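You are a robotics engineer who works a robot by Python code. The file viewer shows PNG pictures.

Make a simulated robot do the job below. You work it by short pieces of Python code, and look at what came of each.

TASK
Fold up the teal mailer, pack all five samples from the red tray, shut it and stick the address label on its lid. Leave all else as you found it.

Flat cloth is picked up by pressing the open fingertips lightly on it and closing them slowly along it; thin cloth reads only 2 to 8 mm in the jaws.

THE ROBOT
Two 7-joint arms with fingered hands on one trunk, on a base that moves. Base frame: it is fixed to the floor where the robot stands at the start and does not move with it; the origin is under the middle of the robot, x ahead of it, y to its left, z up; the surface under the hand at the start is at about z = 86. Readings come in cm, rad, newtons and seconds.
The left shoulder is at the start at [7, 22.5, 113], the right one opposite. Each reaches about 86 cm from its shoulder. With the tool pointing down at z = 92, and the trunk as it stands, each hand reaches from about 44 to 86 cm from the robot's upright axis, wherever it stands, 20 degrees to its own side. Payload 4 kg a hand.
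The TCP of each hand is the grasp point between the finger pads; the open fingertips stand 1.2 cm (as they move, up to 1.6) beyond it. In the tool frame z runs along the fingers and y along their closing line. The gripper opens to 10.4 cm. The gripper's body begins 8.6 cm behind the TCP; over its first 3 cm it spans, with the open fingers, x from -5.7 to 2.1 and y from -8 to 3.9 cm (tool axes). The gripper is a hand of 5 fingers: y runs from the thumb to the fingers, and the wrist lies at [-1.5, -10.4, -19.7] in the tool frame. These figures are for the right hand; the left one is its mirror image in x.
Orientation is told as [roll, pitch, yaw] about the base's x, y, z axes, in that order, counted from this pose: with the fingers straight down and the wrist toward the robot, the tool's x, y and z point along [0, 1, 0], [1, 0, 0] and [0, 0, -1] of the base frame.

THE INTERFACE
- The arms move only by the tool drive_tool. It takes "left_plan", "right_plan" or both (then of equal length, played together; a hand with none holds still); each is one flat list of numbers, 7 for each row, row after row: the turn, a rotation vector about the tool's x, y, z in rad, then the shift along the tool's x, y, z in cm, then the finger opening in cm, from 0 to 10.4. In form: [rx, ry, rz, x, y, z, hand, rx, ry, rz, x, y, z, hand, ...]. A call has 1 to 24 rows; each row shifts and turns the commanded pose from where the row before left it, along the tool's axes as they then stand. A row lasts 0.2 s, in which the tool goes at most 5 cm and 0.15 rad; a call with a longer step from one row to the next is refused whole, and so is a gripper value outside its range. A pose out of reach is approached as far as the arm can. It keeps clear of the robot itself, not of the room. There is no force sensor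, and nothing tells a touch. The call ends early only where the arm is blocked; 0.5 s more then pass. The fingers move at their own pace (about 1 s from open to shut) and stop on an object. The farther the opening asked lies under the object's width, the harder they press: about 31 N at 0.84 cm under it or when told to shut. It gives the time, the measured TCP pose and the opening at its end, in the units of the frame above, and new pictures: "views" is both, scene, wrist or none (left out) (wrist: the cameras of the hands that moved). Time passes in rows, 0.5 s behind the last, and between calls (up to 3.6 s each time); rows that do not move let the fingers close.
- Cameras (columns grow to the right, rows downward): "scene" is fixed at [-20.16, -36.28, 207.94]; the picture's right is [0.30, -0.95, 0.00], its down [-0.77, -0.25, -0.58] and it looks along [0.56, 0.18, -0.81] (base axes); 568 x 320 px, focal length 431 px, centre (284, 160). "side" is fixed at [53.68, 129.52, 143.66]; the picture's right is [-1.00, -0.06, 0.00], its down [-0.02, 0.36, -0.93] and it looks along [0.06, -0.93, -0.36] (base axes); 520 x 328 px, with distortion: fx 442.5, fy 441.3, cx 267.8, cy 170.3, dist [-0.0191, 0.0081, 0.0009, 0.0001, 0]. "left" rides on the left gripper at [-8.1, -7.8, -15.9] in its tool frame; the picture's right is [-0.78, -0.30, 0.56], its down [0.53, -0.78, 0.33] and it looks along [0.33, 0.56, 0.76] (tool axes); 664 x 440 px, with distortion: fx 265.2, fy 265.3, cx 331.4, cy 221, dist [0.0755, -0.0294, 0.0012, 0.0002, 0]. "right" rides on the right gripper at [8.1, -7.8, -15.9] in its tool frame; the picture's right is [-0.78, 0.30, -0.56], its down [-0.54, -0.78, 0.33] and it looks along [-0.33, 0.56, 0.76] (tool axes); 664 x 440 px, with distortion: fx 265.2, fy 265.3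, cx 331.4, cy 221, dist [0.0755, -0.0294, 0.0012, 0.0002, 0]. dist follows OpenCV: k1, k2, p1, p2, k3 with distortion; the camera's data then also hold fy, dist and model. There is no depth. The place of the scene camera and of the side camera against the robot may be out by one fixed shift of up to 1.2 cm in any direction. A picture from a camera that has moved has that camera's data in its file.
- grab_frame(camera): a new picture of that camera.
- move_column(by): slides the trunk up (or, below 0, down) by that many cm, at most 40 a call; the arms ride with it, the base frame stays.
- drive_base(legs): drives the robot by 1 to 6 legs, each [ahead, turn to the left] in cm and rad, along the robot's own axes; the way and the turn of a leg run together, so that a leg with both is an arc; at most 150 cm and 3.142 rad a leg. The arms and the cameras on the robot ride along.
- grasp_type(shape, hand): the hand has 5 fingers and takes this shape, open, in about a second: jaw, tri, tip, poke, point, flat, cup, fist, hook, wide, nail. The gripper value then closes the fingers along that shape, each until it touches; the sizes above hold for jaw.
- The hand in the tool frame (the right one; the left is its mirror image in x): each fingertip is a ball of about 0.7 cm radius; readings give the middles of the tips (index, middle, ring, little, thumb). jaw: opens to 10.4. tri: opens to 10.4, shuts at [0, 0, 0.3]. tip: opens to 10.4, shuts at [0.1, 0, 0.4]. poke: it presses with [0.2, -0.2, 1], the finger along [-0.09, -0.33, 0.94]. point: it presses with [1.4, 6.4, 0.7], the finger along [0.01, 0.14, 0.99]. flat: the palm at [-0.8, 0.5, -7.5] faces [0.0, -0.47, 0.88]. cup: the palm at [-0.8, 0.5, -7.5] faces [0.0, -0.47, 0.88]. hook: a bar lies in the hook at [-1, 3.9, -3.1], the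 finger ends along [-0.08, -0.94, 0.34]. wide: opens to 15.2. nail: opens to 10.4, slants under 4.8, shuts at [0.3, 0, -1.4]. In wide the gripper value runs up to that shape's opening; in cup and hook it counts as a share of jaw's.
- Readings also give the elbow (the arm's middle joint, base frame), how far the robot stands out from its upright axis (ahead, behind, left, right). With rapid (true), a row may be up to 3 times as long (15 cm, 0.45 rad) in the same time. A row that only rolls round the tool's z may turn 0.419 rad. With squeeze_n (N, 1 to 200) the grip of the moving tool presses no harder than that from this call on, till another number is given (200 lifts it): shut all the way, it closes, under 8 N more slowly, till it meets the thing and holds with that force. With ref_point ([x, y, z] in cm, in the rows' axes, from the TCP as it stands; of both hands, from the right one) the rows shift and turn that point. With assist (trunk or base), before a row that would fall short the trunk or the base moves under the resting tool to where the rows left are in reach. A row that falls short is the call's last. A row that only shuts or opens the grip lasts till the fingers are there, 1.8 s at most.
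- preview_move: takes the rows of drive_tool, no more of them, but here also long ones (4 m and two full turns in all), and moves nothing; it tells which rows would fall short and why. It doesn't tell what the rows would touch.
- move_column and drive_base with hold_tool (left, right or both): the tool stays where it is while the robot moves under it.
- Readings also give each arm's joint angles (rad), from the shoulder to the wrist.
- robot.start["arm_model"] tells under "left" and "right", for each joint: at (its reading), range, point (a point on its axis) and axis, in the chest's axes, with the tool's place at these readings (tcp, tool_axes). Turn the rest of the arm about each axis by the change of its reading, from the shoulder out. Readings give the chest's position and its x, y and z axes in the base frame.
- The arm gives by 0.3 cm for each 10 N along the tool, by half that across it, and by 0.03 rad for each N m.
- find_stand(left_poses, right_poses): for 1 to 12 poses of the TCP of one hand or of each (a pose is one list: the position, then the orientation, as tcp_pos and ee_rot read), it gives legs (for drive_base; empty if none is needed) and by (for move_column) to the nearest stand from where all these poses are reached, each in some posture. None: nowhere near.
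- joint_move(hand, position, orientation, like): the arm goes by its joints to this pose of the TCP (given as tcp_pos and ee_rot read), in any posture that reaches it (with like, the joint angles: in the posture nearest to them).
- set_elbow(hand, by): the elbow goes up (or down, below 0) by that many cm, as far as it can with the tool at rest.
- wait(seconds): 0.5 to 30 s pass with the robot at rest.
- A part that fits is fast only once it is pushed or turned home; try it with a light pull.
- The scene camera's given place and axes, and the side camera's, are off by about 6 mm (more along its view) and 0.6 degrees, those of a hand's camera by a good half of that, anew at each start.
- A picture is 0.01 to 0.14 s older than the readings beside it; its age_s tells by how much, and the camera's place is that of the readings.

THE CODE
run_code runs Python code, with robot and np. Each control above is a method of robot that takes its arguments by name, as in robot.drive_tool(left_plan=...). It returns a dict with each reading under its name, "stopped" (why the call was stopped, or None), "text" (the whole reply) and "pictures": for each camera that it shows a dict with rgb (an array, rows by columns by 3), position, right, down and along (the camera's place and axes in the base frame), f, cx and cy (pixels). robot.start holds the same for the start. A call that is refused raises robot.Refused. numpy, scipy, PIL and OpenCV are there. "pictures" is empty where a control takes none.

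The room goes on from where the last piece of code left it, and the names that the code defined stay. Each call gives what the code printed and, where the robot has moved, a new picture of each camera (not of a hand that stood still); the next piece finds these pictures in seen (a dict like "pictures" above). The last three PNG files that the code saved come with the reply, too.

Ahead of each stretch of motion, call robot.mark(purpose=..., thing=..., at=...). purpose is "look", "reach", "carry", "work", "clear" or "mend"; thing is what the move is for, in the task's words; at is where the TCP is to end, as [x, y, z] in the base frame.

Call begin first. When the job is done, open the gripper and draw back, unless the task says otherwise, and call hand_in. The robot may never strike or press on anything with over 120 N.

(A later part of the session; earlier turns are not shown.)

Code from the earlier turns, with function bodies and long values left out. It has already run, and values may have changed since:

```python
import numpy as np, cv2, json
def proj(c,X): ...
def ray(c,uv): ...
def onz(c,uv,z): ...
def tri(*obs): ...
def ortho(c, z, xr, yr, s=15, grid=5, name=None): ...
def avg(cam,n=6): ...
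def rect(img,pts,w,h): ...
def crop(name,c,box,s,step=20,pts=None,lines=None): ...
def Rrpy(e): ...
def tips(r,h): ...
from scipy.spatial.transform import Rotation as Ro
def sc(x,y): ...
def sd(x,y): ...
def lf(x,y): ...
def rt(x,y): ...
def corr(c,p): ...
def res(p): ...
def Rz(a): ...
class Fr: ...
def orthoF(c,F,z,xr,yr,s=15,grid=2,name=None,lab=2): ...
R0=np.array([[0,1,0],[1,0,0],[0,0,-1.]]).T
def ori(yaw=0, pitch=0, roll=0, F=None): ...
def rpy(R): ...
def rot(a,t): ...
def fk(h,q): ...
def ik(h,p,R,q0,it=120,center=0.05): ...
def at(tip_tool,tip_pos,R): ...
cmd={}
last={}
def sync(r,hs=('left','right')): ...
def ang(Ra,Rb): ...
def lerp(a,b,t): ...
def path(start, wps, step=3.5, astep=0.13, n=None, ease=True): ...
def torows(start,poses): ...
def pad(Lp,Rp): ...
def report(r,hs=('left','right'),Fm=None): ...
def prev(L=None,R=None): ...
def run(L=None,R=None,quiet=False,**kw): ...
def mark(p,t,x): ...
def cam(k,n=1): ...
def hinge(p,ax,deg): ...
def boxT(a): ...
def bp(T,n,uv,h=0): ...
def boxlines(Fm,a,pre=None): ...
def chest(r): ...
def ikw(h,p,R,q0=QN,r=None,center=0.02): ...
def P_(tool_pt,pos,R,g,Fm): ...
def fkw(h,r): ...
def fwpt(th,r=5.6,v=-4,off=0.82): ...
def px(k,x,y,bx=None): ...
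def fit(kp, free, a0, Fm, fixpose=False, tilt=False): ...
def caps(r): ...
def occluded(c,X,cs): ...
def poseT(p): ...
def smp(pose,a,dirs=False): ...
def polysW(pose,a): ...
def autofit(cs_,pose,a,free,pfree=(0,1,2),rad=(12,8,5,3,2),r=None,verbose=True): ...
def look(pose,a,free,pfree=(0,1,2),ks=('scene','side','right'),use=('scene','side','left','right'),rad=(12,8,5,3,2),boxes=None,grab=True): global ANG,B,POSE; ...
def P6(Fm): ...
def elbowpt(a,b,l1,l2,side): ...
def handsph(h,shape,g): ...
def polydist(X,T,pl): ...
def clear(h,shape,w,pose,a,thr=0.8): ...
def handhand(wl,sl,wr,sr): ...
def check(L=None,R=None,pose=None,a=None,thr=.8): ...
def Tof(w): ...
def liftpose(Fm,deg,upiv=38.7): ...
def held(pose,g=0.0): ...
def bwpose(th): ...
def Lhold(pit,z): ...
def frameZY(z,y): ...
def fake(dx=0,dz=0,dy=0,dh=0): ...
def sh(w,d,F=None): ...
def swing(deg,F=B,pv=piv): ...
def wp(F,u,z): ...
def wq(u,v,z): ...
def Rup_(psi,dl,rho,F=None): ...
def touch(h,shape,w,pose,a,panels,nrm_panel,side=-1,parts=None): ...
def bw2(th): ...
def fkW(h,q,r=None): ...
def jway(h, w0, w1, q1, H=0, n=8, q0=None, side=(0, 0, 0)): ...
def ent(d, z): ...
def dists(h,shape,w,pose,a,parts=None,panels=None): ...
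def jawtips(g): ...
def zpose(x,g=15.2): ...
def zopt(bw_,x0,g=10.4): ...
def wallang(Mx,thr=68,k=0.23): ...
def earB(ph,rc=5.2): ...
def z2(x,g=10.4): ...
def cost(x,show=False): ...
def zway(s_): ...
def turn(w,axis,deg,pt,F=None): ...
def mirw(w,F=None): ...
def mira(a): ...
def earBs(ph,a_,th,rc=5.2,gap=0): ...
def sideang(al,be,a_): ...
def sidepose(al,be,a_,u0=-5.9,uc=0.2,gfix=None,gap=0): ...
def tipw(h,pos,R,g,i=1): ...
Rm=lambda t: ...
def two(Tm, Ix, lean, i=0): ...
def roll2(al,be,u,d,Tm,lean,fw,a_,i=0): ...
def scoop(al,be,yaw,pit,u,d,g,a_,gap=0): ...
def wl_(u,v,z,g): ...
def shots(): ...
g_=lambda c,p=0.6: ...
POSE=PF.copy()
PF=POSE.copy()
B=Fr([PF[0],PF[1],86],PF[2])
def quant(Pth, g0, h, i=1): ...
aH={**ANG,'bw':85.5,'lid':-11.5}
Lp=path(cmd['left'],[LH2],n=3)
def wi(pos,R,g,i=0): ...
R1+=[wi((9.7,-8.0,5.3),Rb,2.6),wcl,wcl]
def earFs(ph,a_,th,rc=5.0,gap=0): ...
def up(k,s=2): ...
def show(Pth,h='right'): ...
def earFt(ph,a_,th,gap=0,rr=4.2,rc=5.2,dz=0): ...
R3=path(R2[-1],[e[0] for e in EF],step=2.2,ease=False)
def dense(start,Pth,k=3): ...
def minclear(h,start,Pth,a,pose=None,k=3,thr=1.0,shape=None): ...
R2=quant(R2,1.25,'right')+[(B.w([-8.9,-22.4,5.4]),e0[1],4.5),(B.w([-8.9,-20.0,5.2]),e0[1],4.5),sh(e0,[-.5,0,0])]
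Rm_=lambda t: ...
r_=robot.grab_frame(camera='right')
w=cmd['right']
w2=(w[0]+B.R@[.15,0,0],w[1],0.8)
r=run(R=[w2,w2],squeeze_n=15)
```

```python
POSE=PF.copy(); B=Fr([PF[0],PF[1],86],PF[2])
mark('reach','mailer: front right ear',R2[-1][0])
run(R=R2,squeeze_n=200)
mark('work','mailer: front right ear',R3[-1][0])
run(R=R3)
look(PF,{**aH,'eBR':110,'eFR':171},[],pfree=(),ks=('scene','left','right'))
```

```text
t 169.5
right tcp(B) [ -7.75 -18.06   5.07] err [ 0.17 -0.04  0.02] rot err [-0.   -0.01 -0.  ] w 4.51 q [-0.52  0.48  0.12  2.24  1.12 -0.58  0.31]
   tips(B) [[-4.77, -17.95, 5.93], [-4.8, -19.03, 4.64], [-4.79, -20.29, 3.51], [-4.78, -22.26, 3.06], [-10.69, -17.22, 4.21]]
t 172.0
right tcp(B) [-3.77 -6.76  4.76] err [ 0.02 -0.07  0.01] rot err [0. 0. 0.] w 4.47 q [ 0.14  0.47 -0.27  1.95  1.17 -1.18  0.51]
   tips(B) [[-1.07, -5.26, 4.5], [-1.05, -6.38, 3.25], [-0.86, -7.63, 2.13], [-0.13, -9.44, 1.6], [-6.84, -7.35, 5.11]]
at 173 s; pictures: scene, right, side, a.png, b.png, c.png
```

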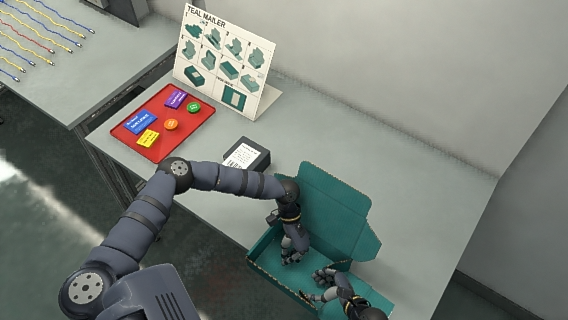

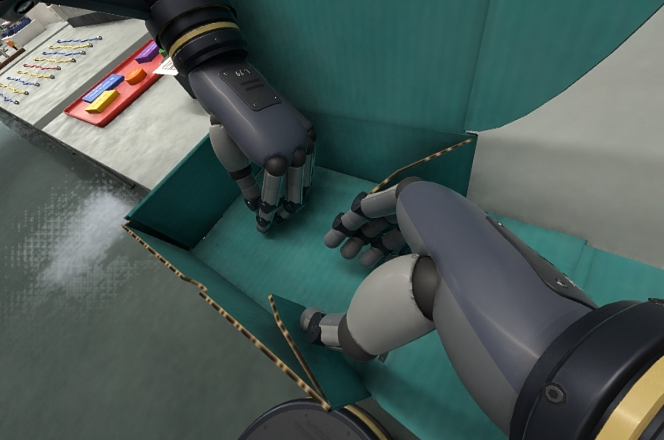

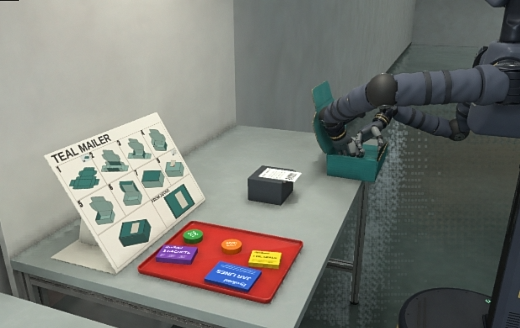

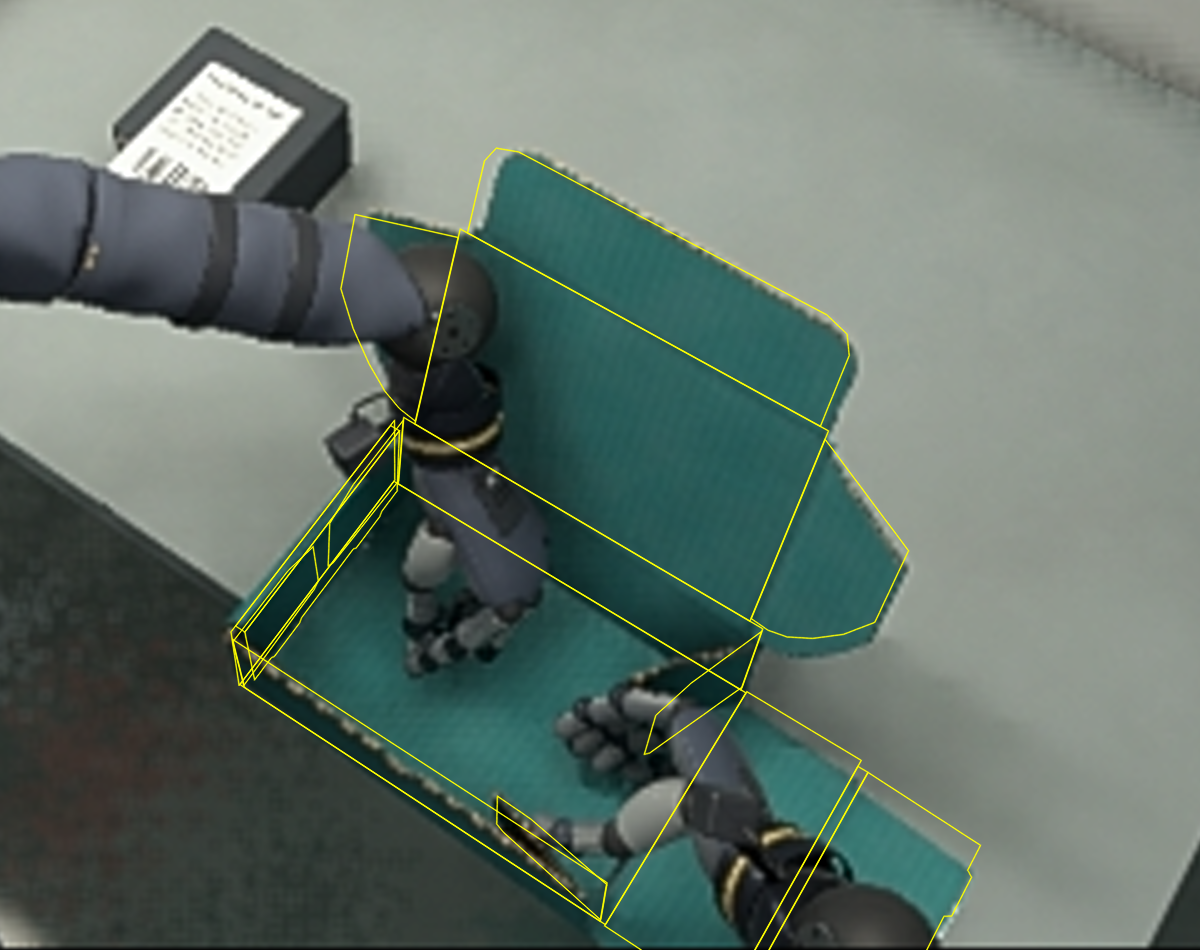

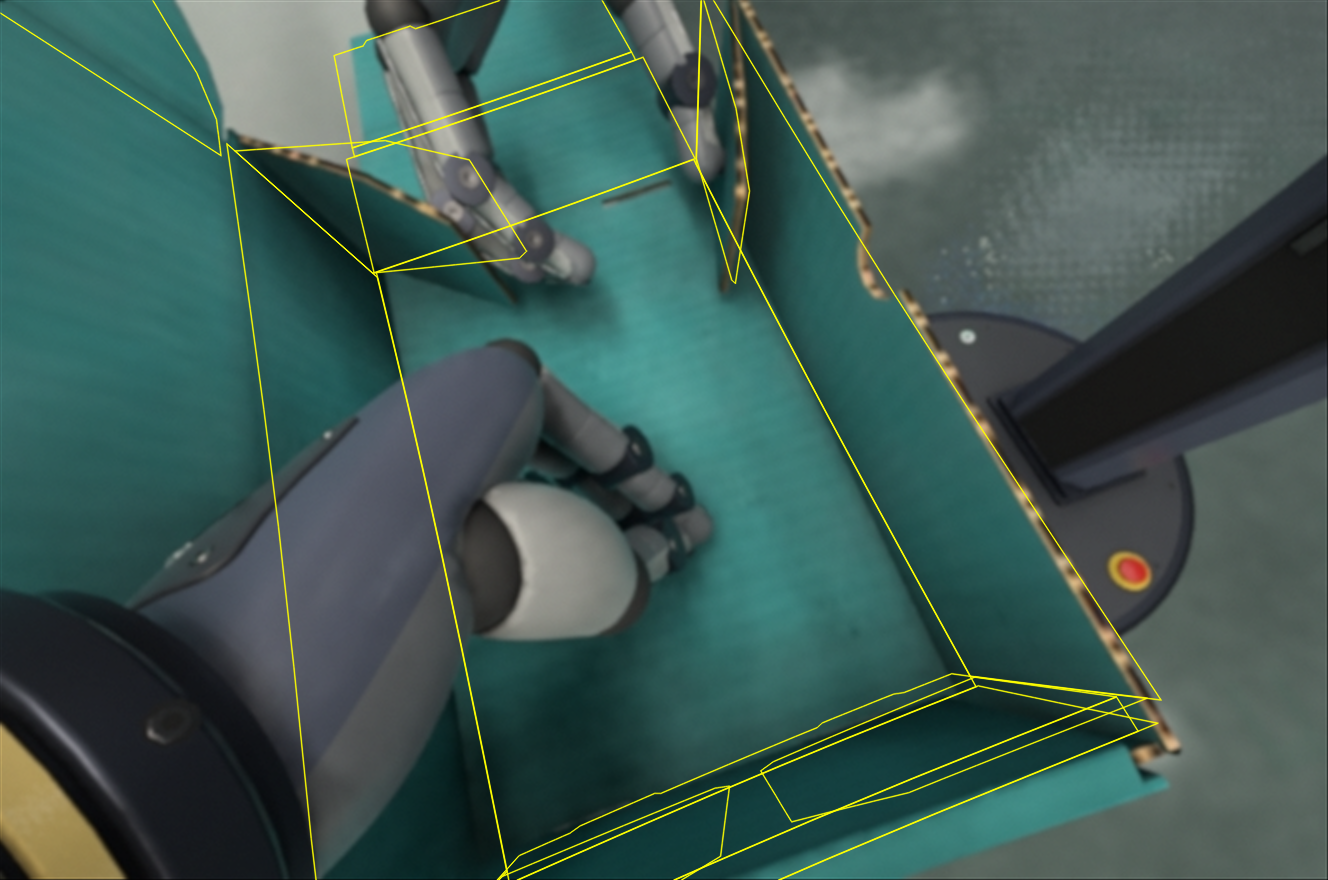

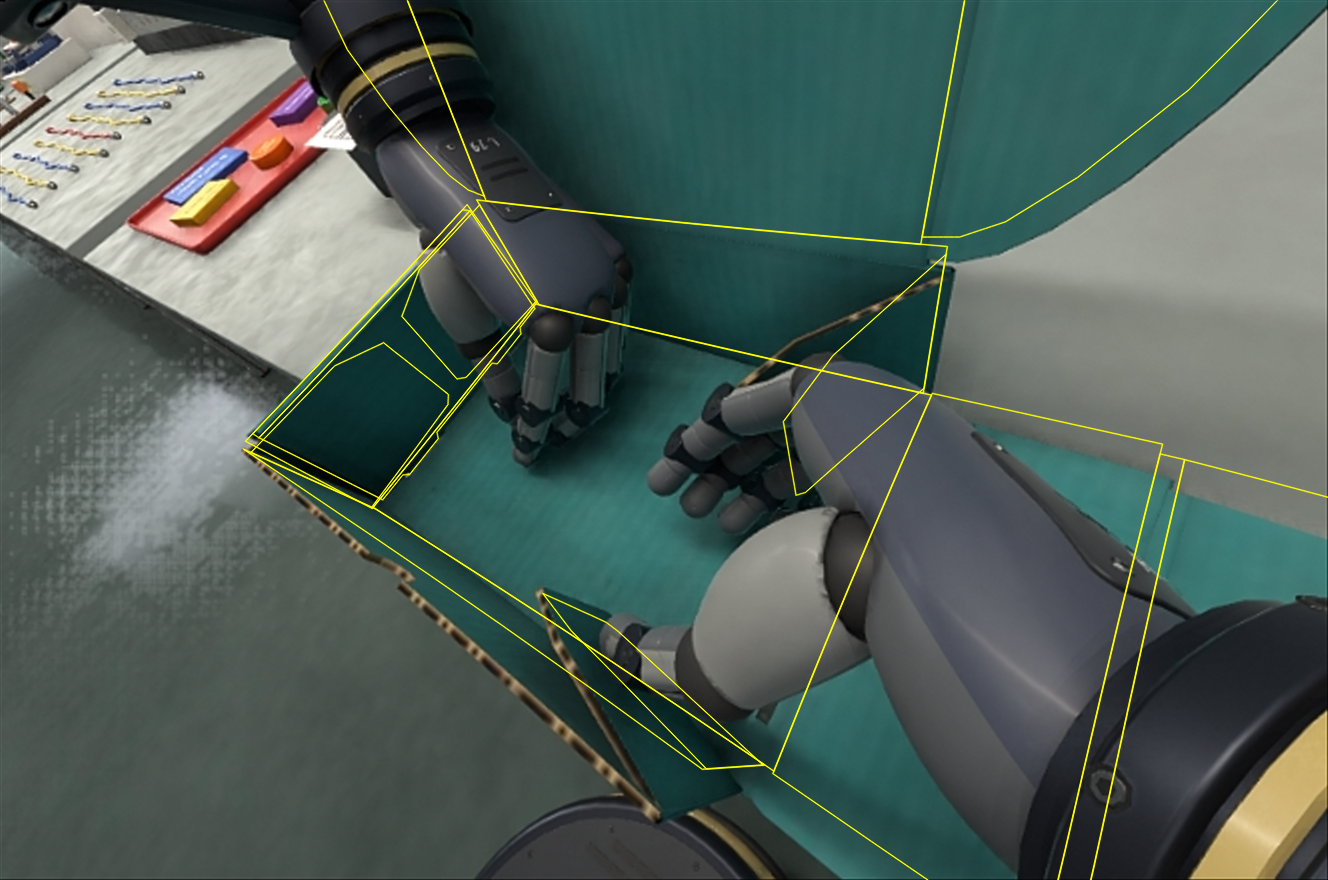

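```python
p0=PF.copy(); p0[2]-=np.radians(3); p0[0]-=.4
look(p0,{**aH,'eBR':130,'eFR':160,'fw':86},['eFR','eBR','fw','bw','lid'],pfree=(0,1,2),ks=('scene','left','right'),grab=False)
```

```text
pose [ 29.97 -25.97  -0.32   0.     0.     0.  ] yaw -18.5 TB [  3.72 -17.41   0.  ] {'eFR': '182.7+-0.7', 'eBR': '287.7+-1.1', 'fw': '86.5+-0.3', 'bw': '85.1+-0.8', 'lid': '-10.6+-1.1'} n [135, 157, 7, 49] med 0.28
at 173 s; pictures: a.png, b.png, c.png
```

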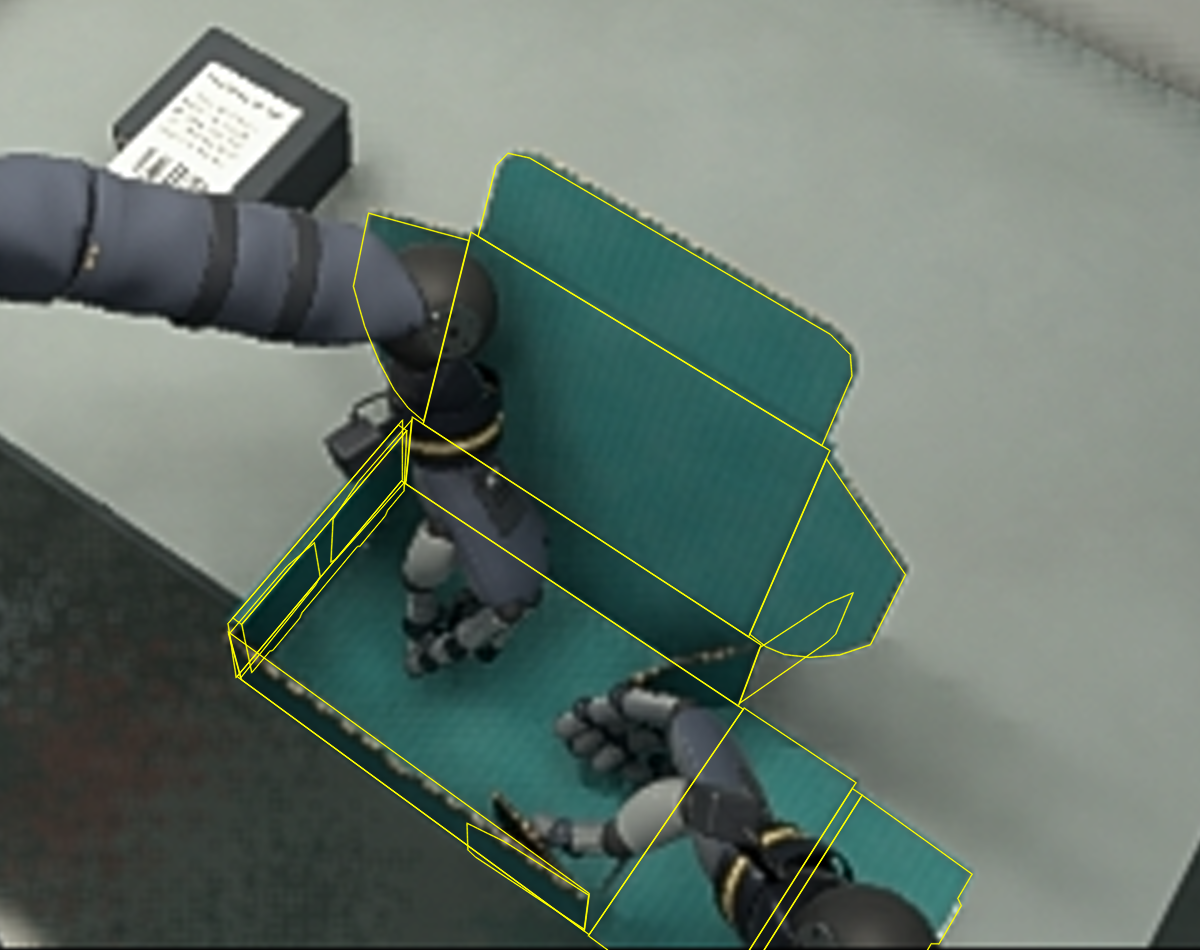

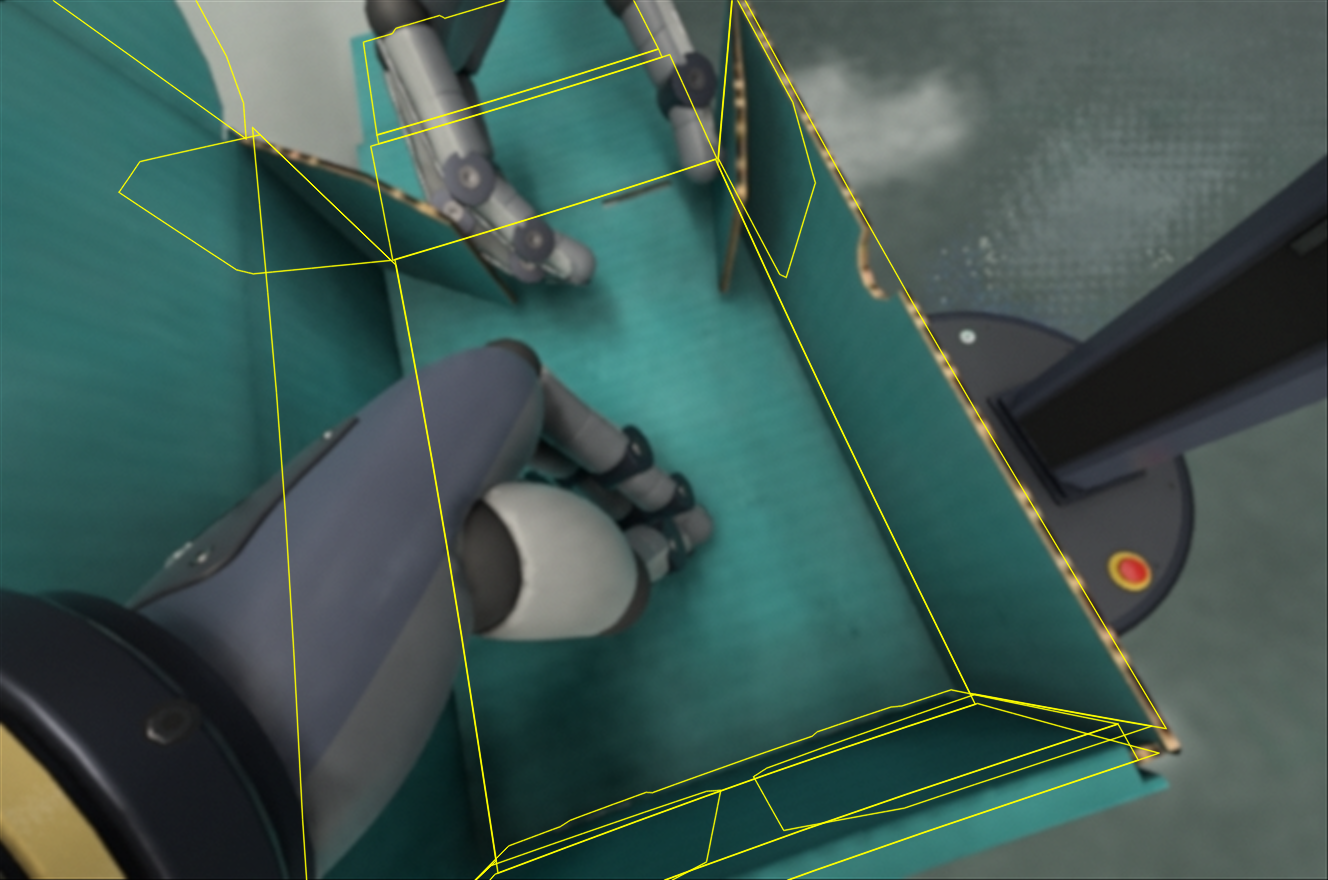

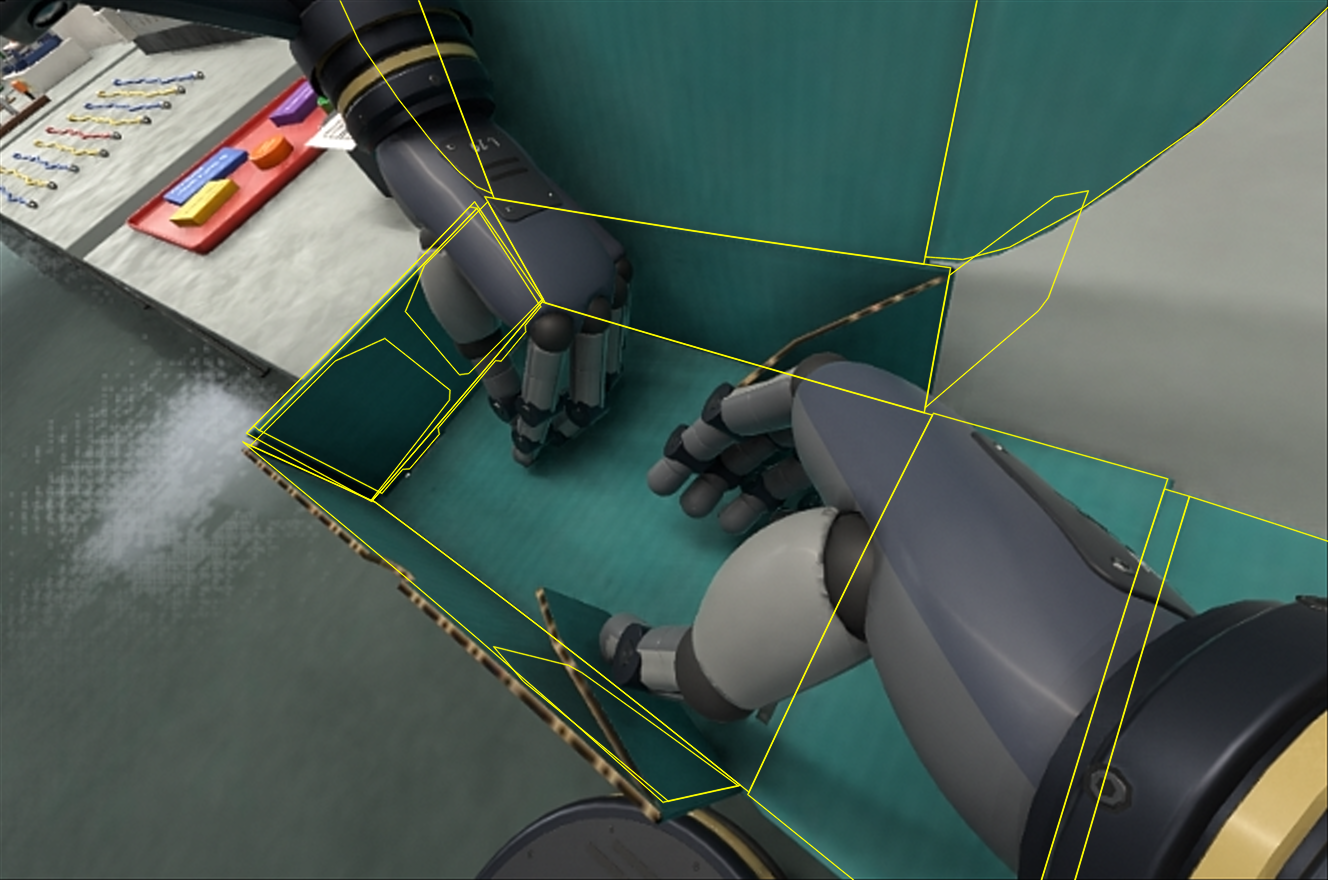

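```python
PF=POSE.copy(); print(PF)
for f in ['scoop','roll2','two','wl_','shots','quant']: print(f, globals()[f].__code__.co_filename)
import linecache
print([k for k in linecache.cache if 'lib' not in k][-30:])
```

```text
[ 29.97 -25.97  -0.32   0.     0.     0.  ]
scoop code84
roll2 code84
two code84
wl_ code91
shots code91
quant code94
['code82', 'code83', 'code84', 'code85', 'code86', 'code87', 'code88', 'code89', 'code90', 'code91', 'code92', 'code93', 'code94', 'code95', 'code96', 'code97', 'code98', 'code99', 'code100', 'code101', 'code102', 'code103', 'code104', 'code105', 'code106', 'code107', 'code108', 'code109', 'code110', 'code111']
at 173 s; pictures: none, as the robot has not moved
```

```python
B=Fr([PF[0],PF[1],86],PF[2])
am={**aH,'eFR':78,'eBR':82,'fw':86.5,'bw':85.2,'lid':-10.6}
K1=[scoop(*k,am) for k in ((0,0,52,-72,-5.9,3.2,10.4),(6,4,52,-72,-5.8,3.3,10.4),(15,7,55,-72,-5.6,3.6,10.2))]
K2=[sidepose(al,be,am) for al,be in ((25,7),(35,7),(50,7),(70,7),(90,7),(90,25),(90,45),(90,65),(90,85),(90,100),(90,118),(90,135),(90,155))]
q=np.array([-0.27,0.08,0.51,1.24,2.21,-1.54,-2.14])
for w,a,b in K1+K2:
    q,e,m,el=ikw('right',w[0],w[1],q0=q)
    Tp=B.l(w[0]+jawtips(w[2])@w[1].T).round(1)
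    print(a['sR'],a['bR']+a['iR'],'g%.1f'%w[2],b[2:],Tp[[1,4]].tolist(),Ro.from_matrix(B.R.T@w[1]@R0.T).as_euler('ZYX',degrees=True).round(0),q.round(1),'%.1f'%e,clear('right','jaw',w,PF,a,1.0),handhand(cmd['left'],'jaw',w,'jaw'),{k:round(v,1) for k,v in dists('left','jaw',cmd['left'],PF,a,panels=['iR']).items()})
```

```text
0 0.0 g10.4 ('mid', [-8.0, -26.7]) [[-5.9, -24.1, -2.0], [-9.1, -26.4, -13.3]] [ 52. -72.   0.] [-0.2  0.2  0.4  1.2  2.2 -1.6 -2.1] 0.0 {'iR': 'mid -0.0', 'table': 'lit 0.9'} mid/idx 24.1 {'iR': 20.6}
6 4.0 g10.4 ('mid', [-7.9, -27.0]) [[-5.8, -24.4, -0.1], [-9.0, -26.7, -11.4]] [ 52. -72.   0.] [-0.2  0.2  0.5  1.3  2.2 -1.6 -2. ] 0.0 {'iR': 'mid -0.0', 'table': 'ring 0.8'} mid/idx 24.1 {'iR': 20.5}
15 7.0 g10.2 ('mid', [-7.6, -27.5]) [[-5.6, -24.4, 2.5], [-8.6, -26.8, -8.6]] [ 55. -72.  -0.] [-0.2  0.2  0.4  1.3  2.2 -1.5 -1.9] 0.0 {'iR': 'mid -0.0'} idx/idx 23.9 {'iR': 20.2}
25 7.0 g9.4 ('idx', [-6.7, -24.1]) [[-5.2, -24.0, 4.7], [-7.9, -26.9, -5.5]] [ 62. -70.  -0.] [-0.2  0.3  0.4  1.4  2.2 -1.6 -1.8] 0.0 {'iR': 'idx 0.0'} idx/idx 23.7 {'iR': 19.7}
35 7.0 g8.2 ('idx', [-6.3, -24.6]) [[-4.7, -23.3, 6.8], [-7.1, -26.4, -2.2]] [ 68. -68.   0.] [-0.2  0.3  0.3  1.5  2.2 -1.5 -1.7] 0.0 {'iR': 'idx 0.0'} palm/idx 23.1 {'iR': 19.0}
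50 7.0 g7.0 ('idx', [-5.0, -25.3]) [[-3.4, -21.4, 9.7], [-5.4, -25.1, 2.3]] [ 76. -62.   0.] [-0.1  0.5  0.2  1.5  2.2 -1.5 -1.6] 0.0 {'iR': 'idx -0.0'} palm/mid 21.1 {'iR': 17.5}
70 7.0 g7.0 ('idx', [-3.5, -26.0]) [[-1.8, -17.5, 12.7], [-3.3, -22.4, 5.8]] [ 85. -55.  -0.] [ 0.1  0.6  0.1  1.6  2.1 -1.5 -1.4] 0.0 {'iR': 'idx -0.0'} palm/mid 17.4 {'iR': 15.0}
90 7.0 g7.0 ('mid', [-0.3, -26.4]) [[-0.3, -12.7, 14.0], [-1.4, -18.5, 7.8]] [ 90. -48.   0.] [ 0.3  0.6 -0.1  1.6  2.1 -1.4 -1.3] 0.0 {'iR': 'mid 0.0'} palm/mid 13.2 {'iR': 12.1}
90 25.0 g7.0 ('mid', [-0.1, -26.5]) [[-0.1, -10.8, 13.8], [-1.2, -17.2, 8.2]] [ 90. -43.   0.] [ 0.3  0.6 -0.2  1.7  2.  -1.3 -1.3] 0.0 {'iR': 'mid 0.0'} palm/mid 11.4 {'iR': 11.0}
90 45.0 g7.0 ('mid', [0.1, -26.5]) [[0.1, -9.0, 12.9], [-1.0, -15.9, 8.0]] [ 90. -36.   0.] [ 0.4  0.7 -0.3  1.7  1.9 -1.3 -1.2] 0.0 {'iR': 'mid 0.0'} palm/mid 9.2 {'iR': 8.5}
90 65.0 g6.0 ('mid', [0.2, -26.3]) [[0.2, -7.7, 11.3], [-0.9, -14.3, 7.7]] [ 90. -30.   0.] [ 0.5  0.7 -0.5  1.8  1.8 -1.2 -1.1] 0.0 {'sR': 'th 0.8', 'bR': 'th 0.8', 'iR': 'mid 0.0'} palm/mid 7.5 {'iR': 5.9}
90 85.0 g5.5 ('mid', [0.2, -26.1]) [[0.2, -7.1, 9.5], [-0.9, -13.6, 6.8]] [ 90. -23.   0.] [ 0.5  0.8 -0.6  1.8  1.8 -1.2 -1. ] 0.0 {'eFR': 'th 0.5', 'sR': 'th 0.0', 'bR': 'th 0.4', 'iR': 'mid -0.0'} palm/ring 6.4 {'iR': 4.4}
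90 100.0 g5.4 ('mid', [0.2, -25.9]) [[0.2, -7.0, 8.1], [-0.9, -13.5, 6.0]] [ 90. -19.   0.] [ 0.6  0.8 -0.7  1.8  1.7 -1.1 -1. ] 0.0 {'eFR': 'th 0.4', 'sR': 'th 0.0', 'bR': 'th 0.9', 'iR': 'mid 0.0'} palm/ring 6.1 {'iR': 4.3}
90 118.0 g4.9 ('mid', [0.2, -25.8]) [[0.2, -7.3, 6.5], [-0.9, -13.6, 5.0]] [ 90. -14.   0.] [ 0.7  0.8 -0.8  1.8  1.7 -1.1 -0.9] 0.0 {'eFR': 'th 0.4', 'sR': 'th 0.1', 'iR': 'mid -0.0'} palm/mid 5.8 {'iR': 5.1}
90 135.0 g4.1 ('mid', [0.2, -25.7]) [[0.2, -8.1, 5.1], [-0.9, -13.6, 4.3]] [ 90. -10.   0.] [ 0.7  0.8 -0.9  1.8  1.6 -1.1 -0.9] 0.0 {'eFR': 'th 0.4', 'sR': 'th 0.1', 'iR': 'mid -0.0'} palm/mid 5.5 {'iR': 6.4}
90 155.0 g2.8 ('mid', [0.2, -25.6]) [[0.2, -9.2, 3.8], [-0.9, -13.6, 3.6]] [90. -5.  0.] [ 0.8  0.8 -1.   1.8  1.6 -1.1 -0.8] 0.0 {'eFR': 'th 0.4', 'sR': 'th 0.1', 'iR': 'mid 0.0'} palm/mid 5.8 {'iR': 8.6}
at 173 s; pictures: none, as the robot has not moved
```

```python
eE=cmd['right']; w0=K1[0][0]; ws=sh(w0,[-1.0,0,-0.9])
Rm_=lambda t: lerp(eE,ws,t)[1]
R4=path(eE,[sh(eE,[0.8,0,2.0]),(B.w([-1.8,-8.0,11.0]),Rm_(.05),4.5),(B.w([-2.8,-12.5,14.2]),Rm_(.2),4.5),(B.w([-8.0,-19,13.5]),Rm_(.42),4.5),(B.w([-13.3,-23.5,7]),Rm_(.7),6.5),(B.w([-14.5,-25,-2.5]),Rm_(.95),9),(B.w([-13,-25.2,-8.0]),Rm_(1),10.4),ws],step=4,astep=.135)
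R4=quant(R4,4.5,'right')
print(minclear('right',R4[2],R4[3:],am))
if prev(R=R4):
    mark('reach','mailer: right side wall',R4[-1][0])
    run(R=R4)
    look(PF,am,[],pfree=(0,1,2),ks=('scene','left','right'))
```

```text
{}
PREVIEW(16 rows): every row is in reach
right fingertips at the last pose, as now bent (base frame): [[14.2, -45.7, 80.3], [15.1, -47.1, 80.2], [15.7, -48.7, 80.4], [15.7, -50.6, 81.0], [12.8, -47.3, 74.5]]
t 178.8
right tcp(B) [ -9.15 -25.07  -8.41] err [-0.02  0.04  0.04] rot err [ 0. -0.  0.] w 9.86 q [-0.22  0.22  0.36  1.14  2.29 -1.56 -2.15]
   tips(B) [[-8.37, -23.11, -2.94], [-6.99, -24.02, -2.94], [-5.77, -25.34, -2.66], [-5.82, -27.7, -2.38], [-10.18, -26.29, -14.05]]
pose [ 30.02 -25.96  -0.33   0.     0.     0.  ] yaw -18.8 TB [  3.77 -17.39   0.  ] {} n [133, 139, 14, 67] med 0.31
at 180 s; pictures: scene, right, side, a.png, b.png, c.png
```

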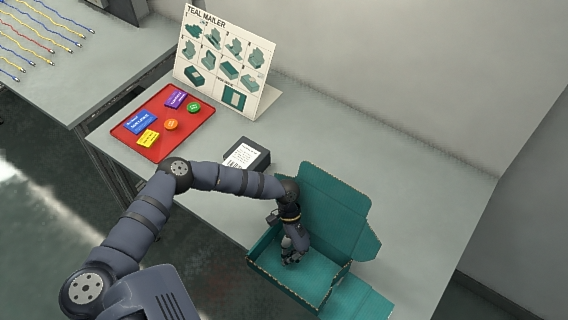

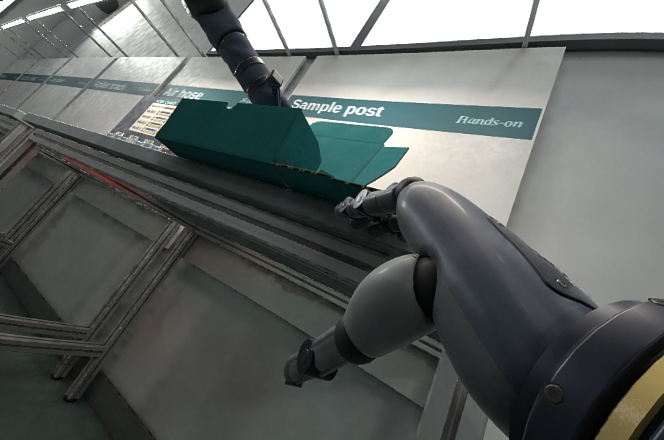

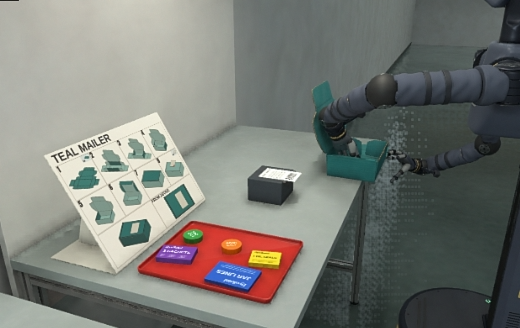

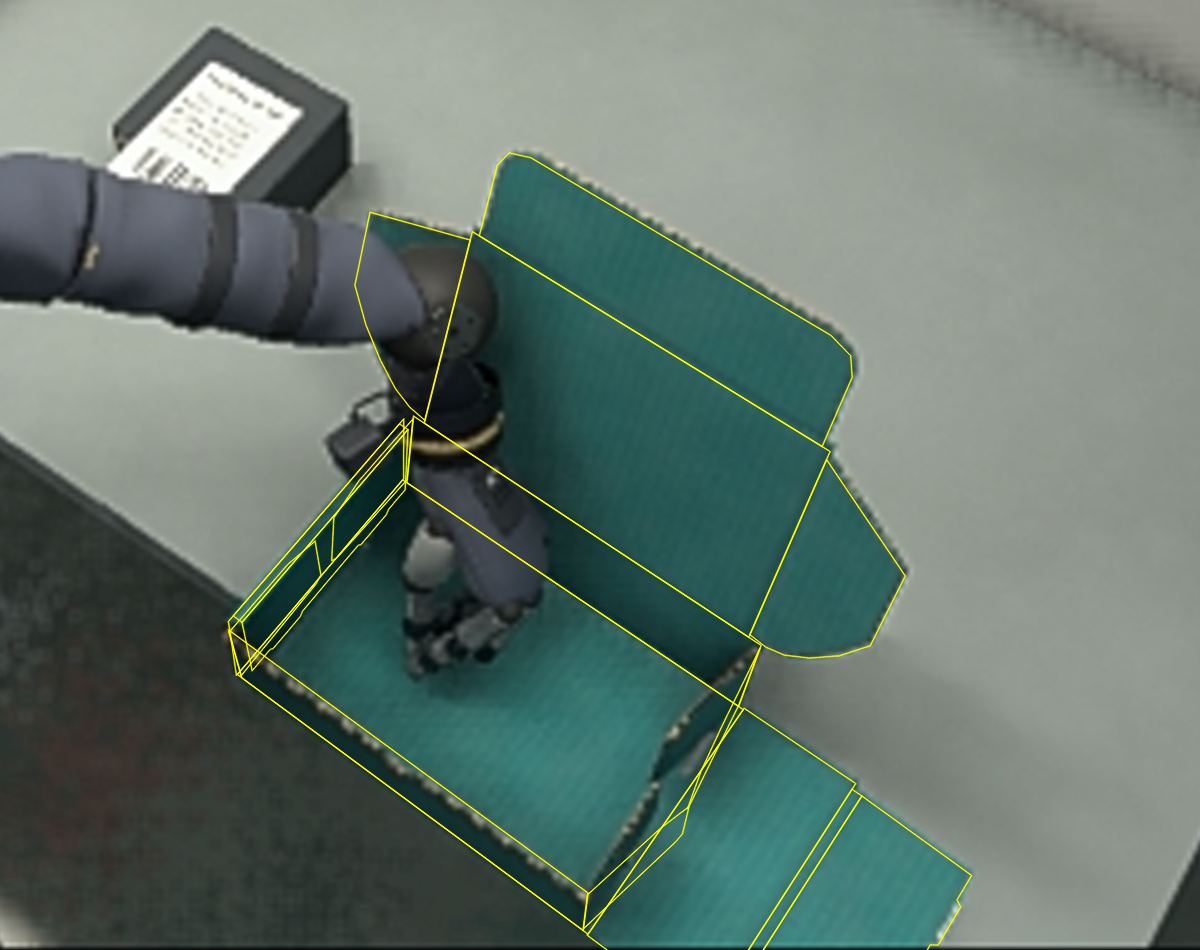

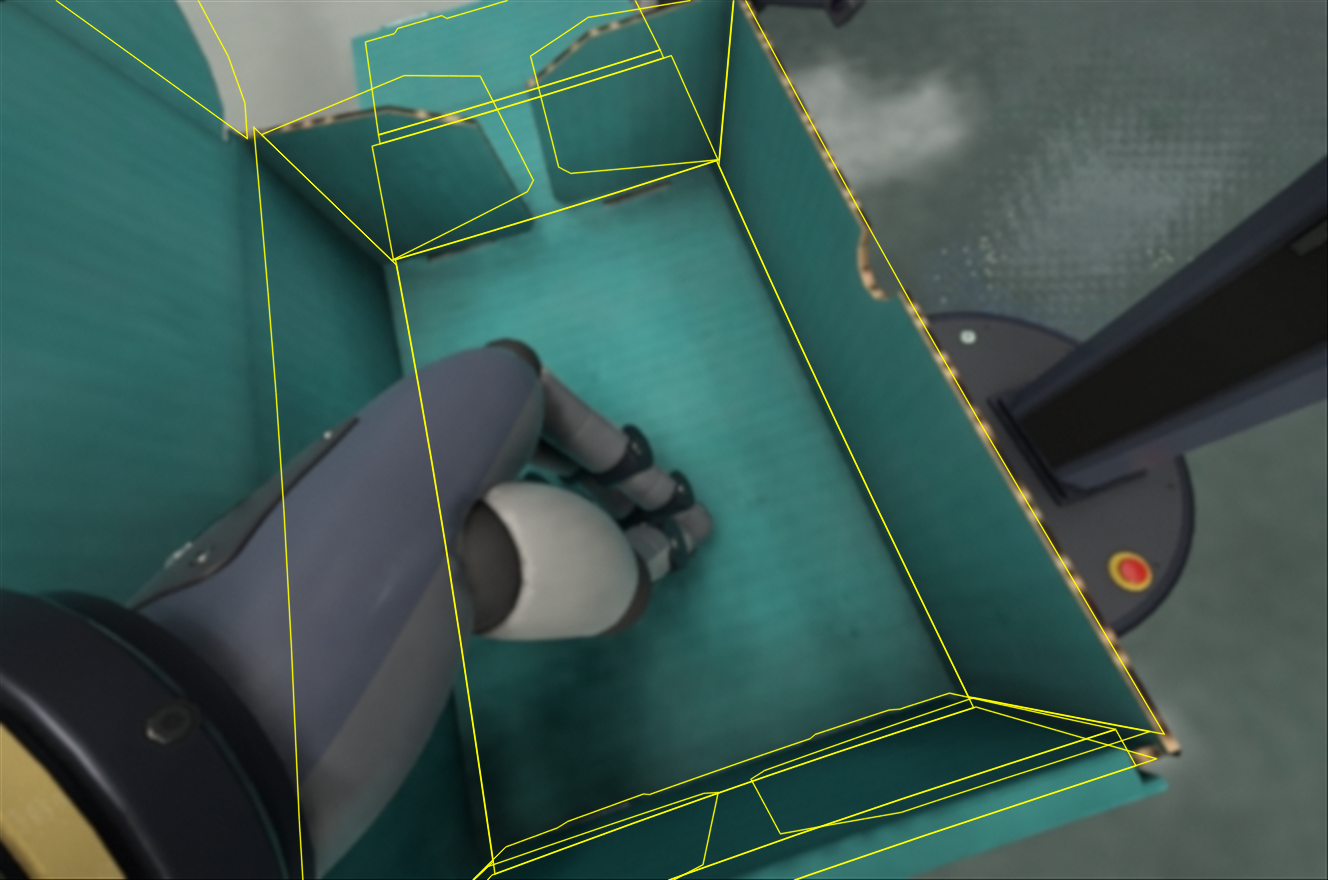

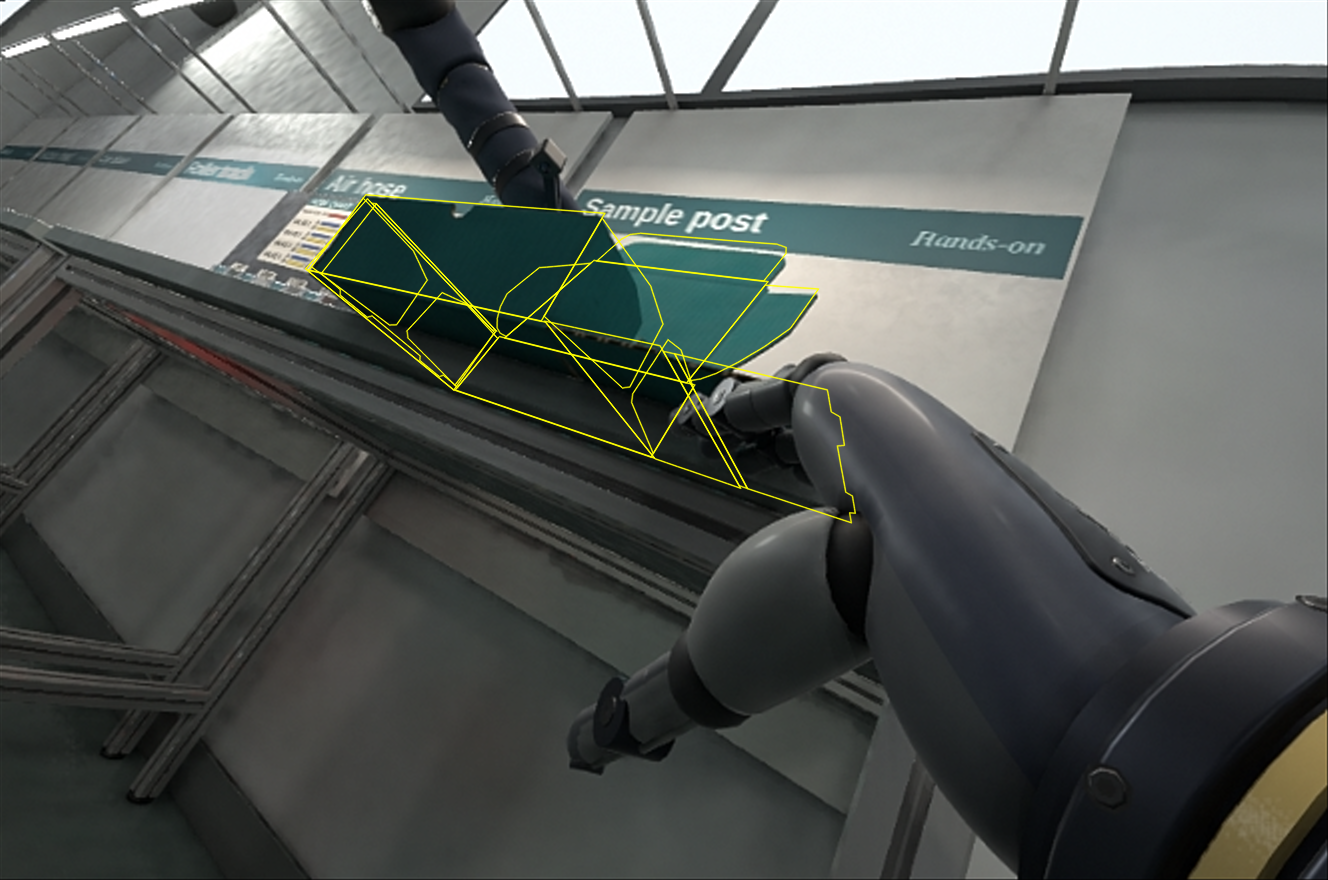

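```python
POSE=PF.copy(); B=Fr([PF[0],PF[1],86],PF[2])
am={**am,'eFR':92,'eBR':99}
S1=quant(path(cmd['right'],[k[0] for k in K1+K2[:5]],step=2.4,astep=0.12),cmd['right'][2],'right')
if prev(R=S1):
    mark('work','mailer: right side wall',S1[-1][0])
    run(R=S1)
    look(PF,{**K2[4][1],'eFR':92,'eBR':99},[],pfree=(),ks=('scene','left','right'))
```

```text
PREVIEW(12 rows): every row is in reach
right fingertips at the last pose, as now bent (base frame): [[24.4, -36.5, 101.2], [26.0, -36.9, 101.2], [27.6, -37.7, 101.5], [28.5, -39.7, 102.6], [22.5, -44.2, 92.5]]
t 184.6
right tcp(B) [ -1.42 -15.93  10.93] err [-0.02 -0.03 -0.15] rot err [ 0. -0.  0.] w 7.03 q [ 0.25  0.59 -0.1   1.63  2.06 -1.44 -1.32]
   tips(B) [[-2.04, -12.65, 14.0], [-0.32, -12.84, 13.72], [1.47, -13.06, 14.23], [2.92, -13.93, 15.11], [-1.4, -18.66, 7.32]]
at 186 s; pictures: scene, right, side, a.png, b.png, c.png
```

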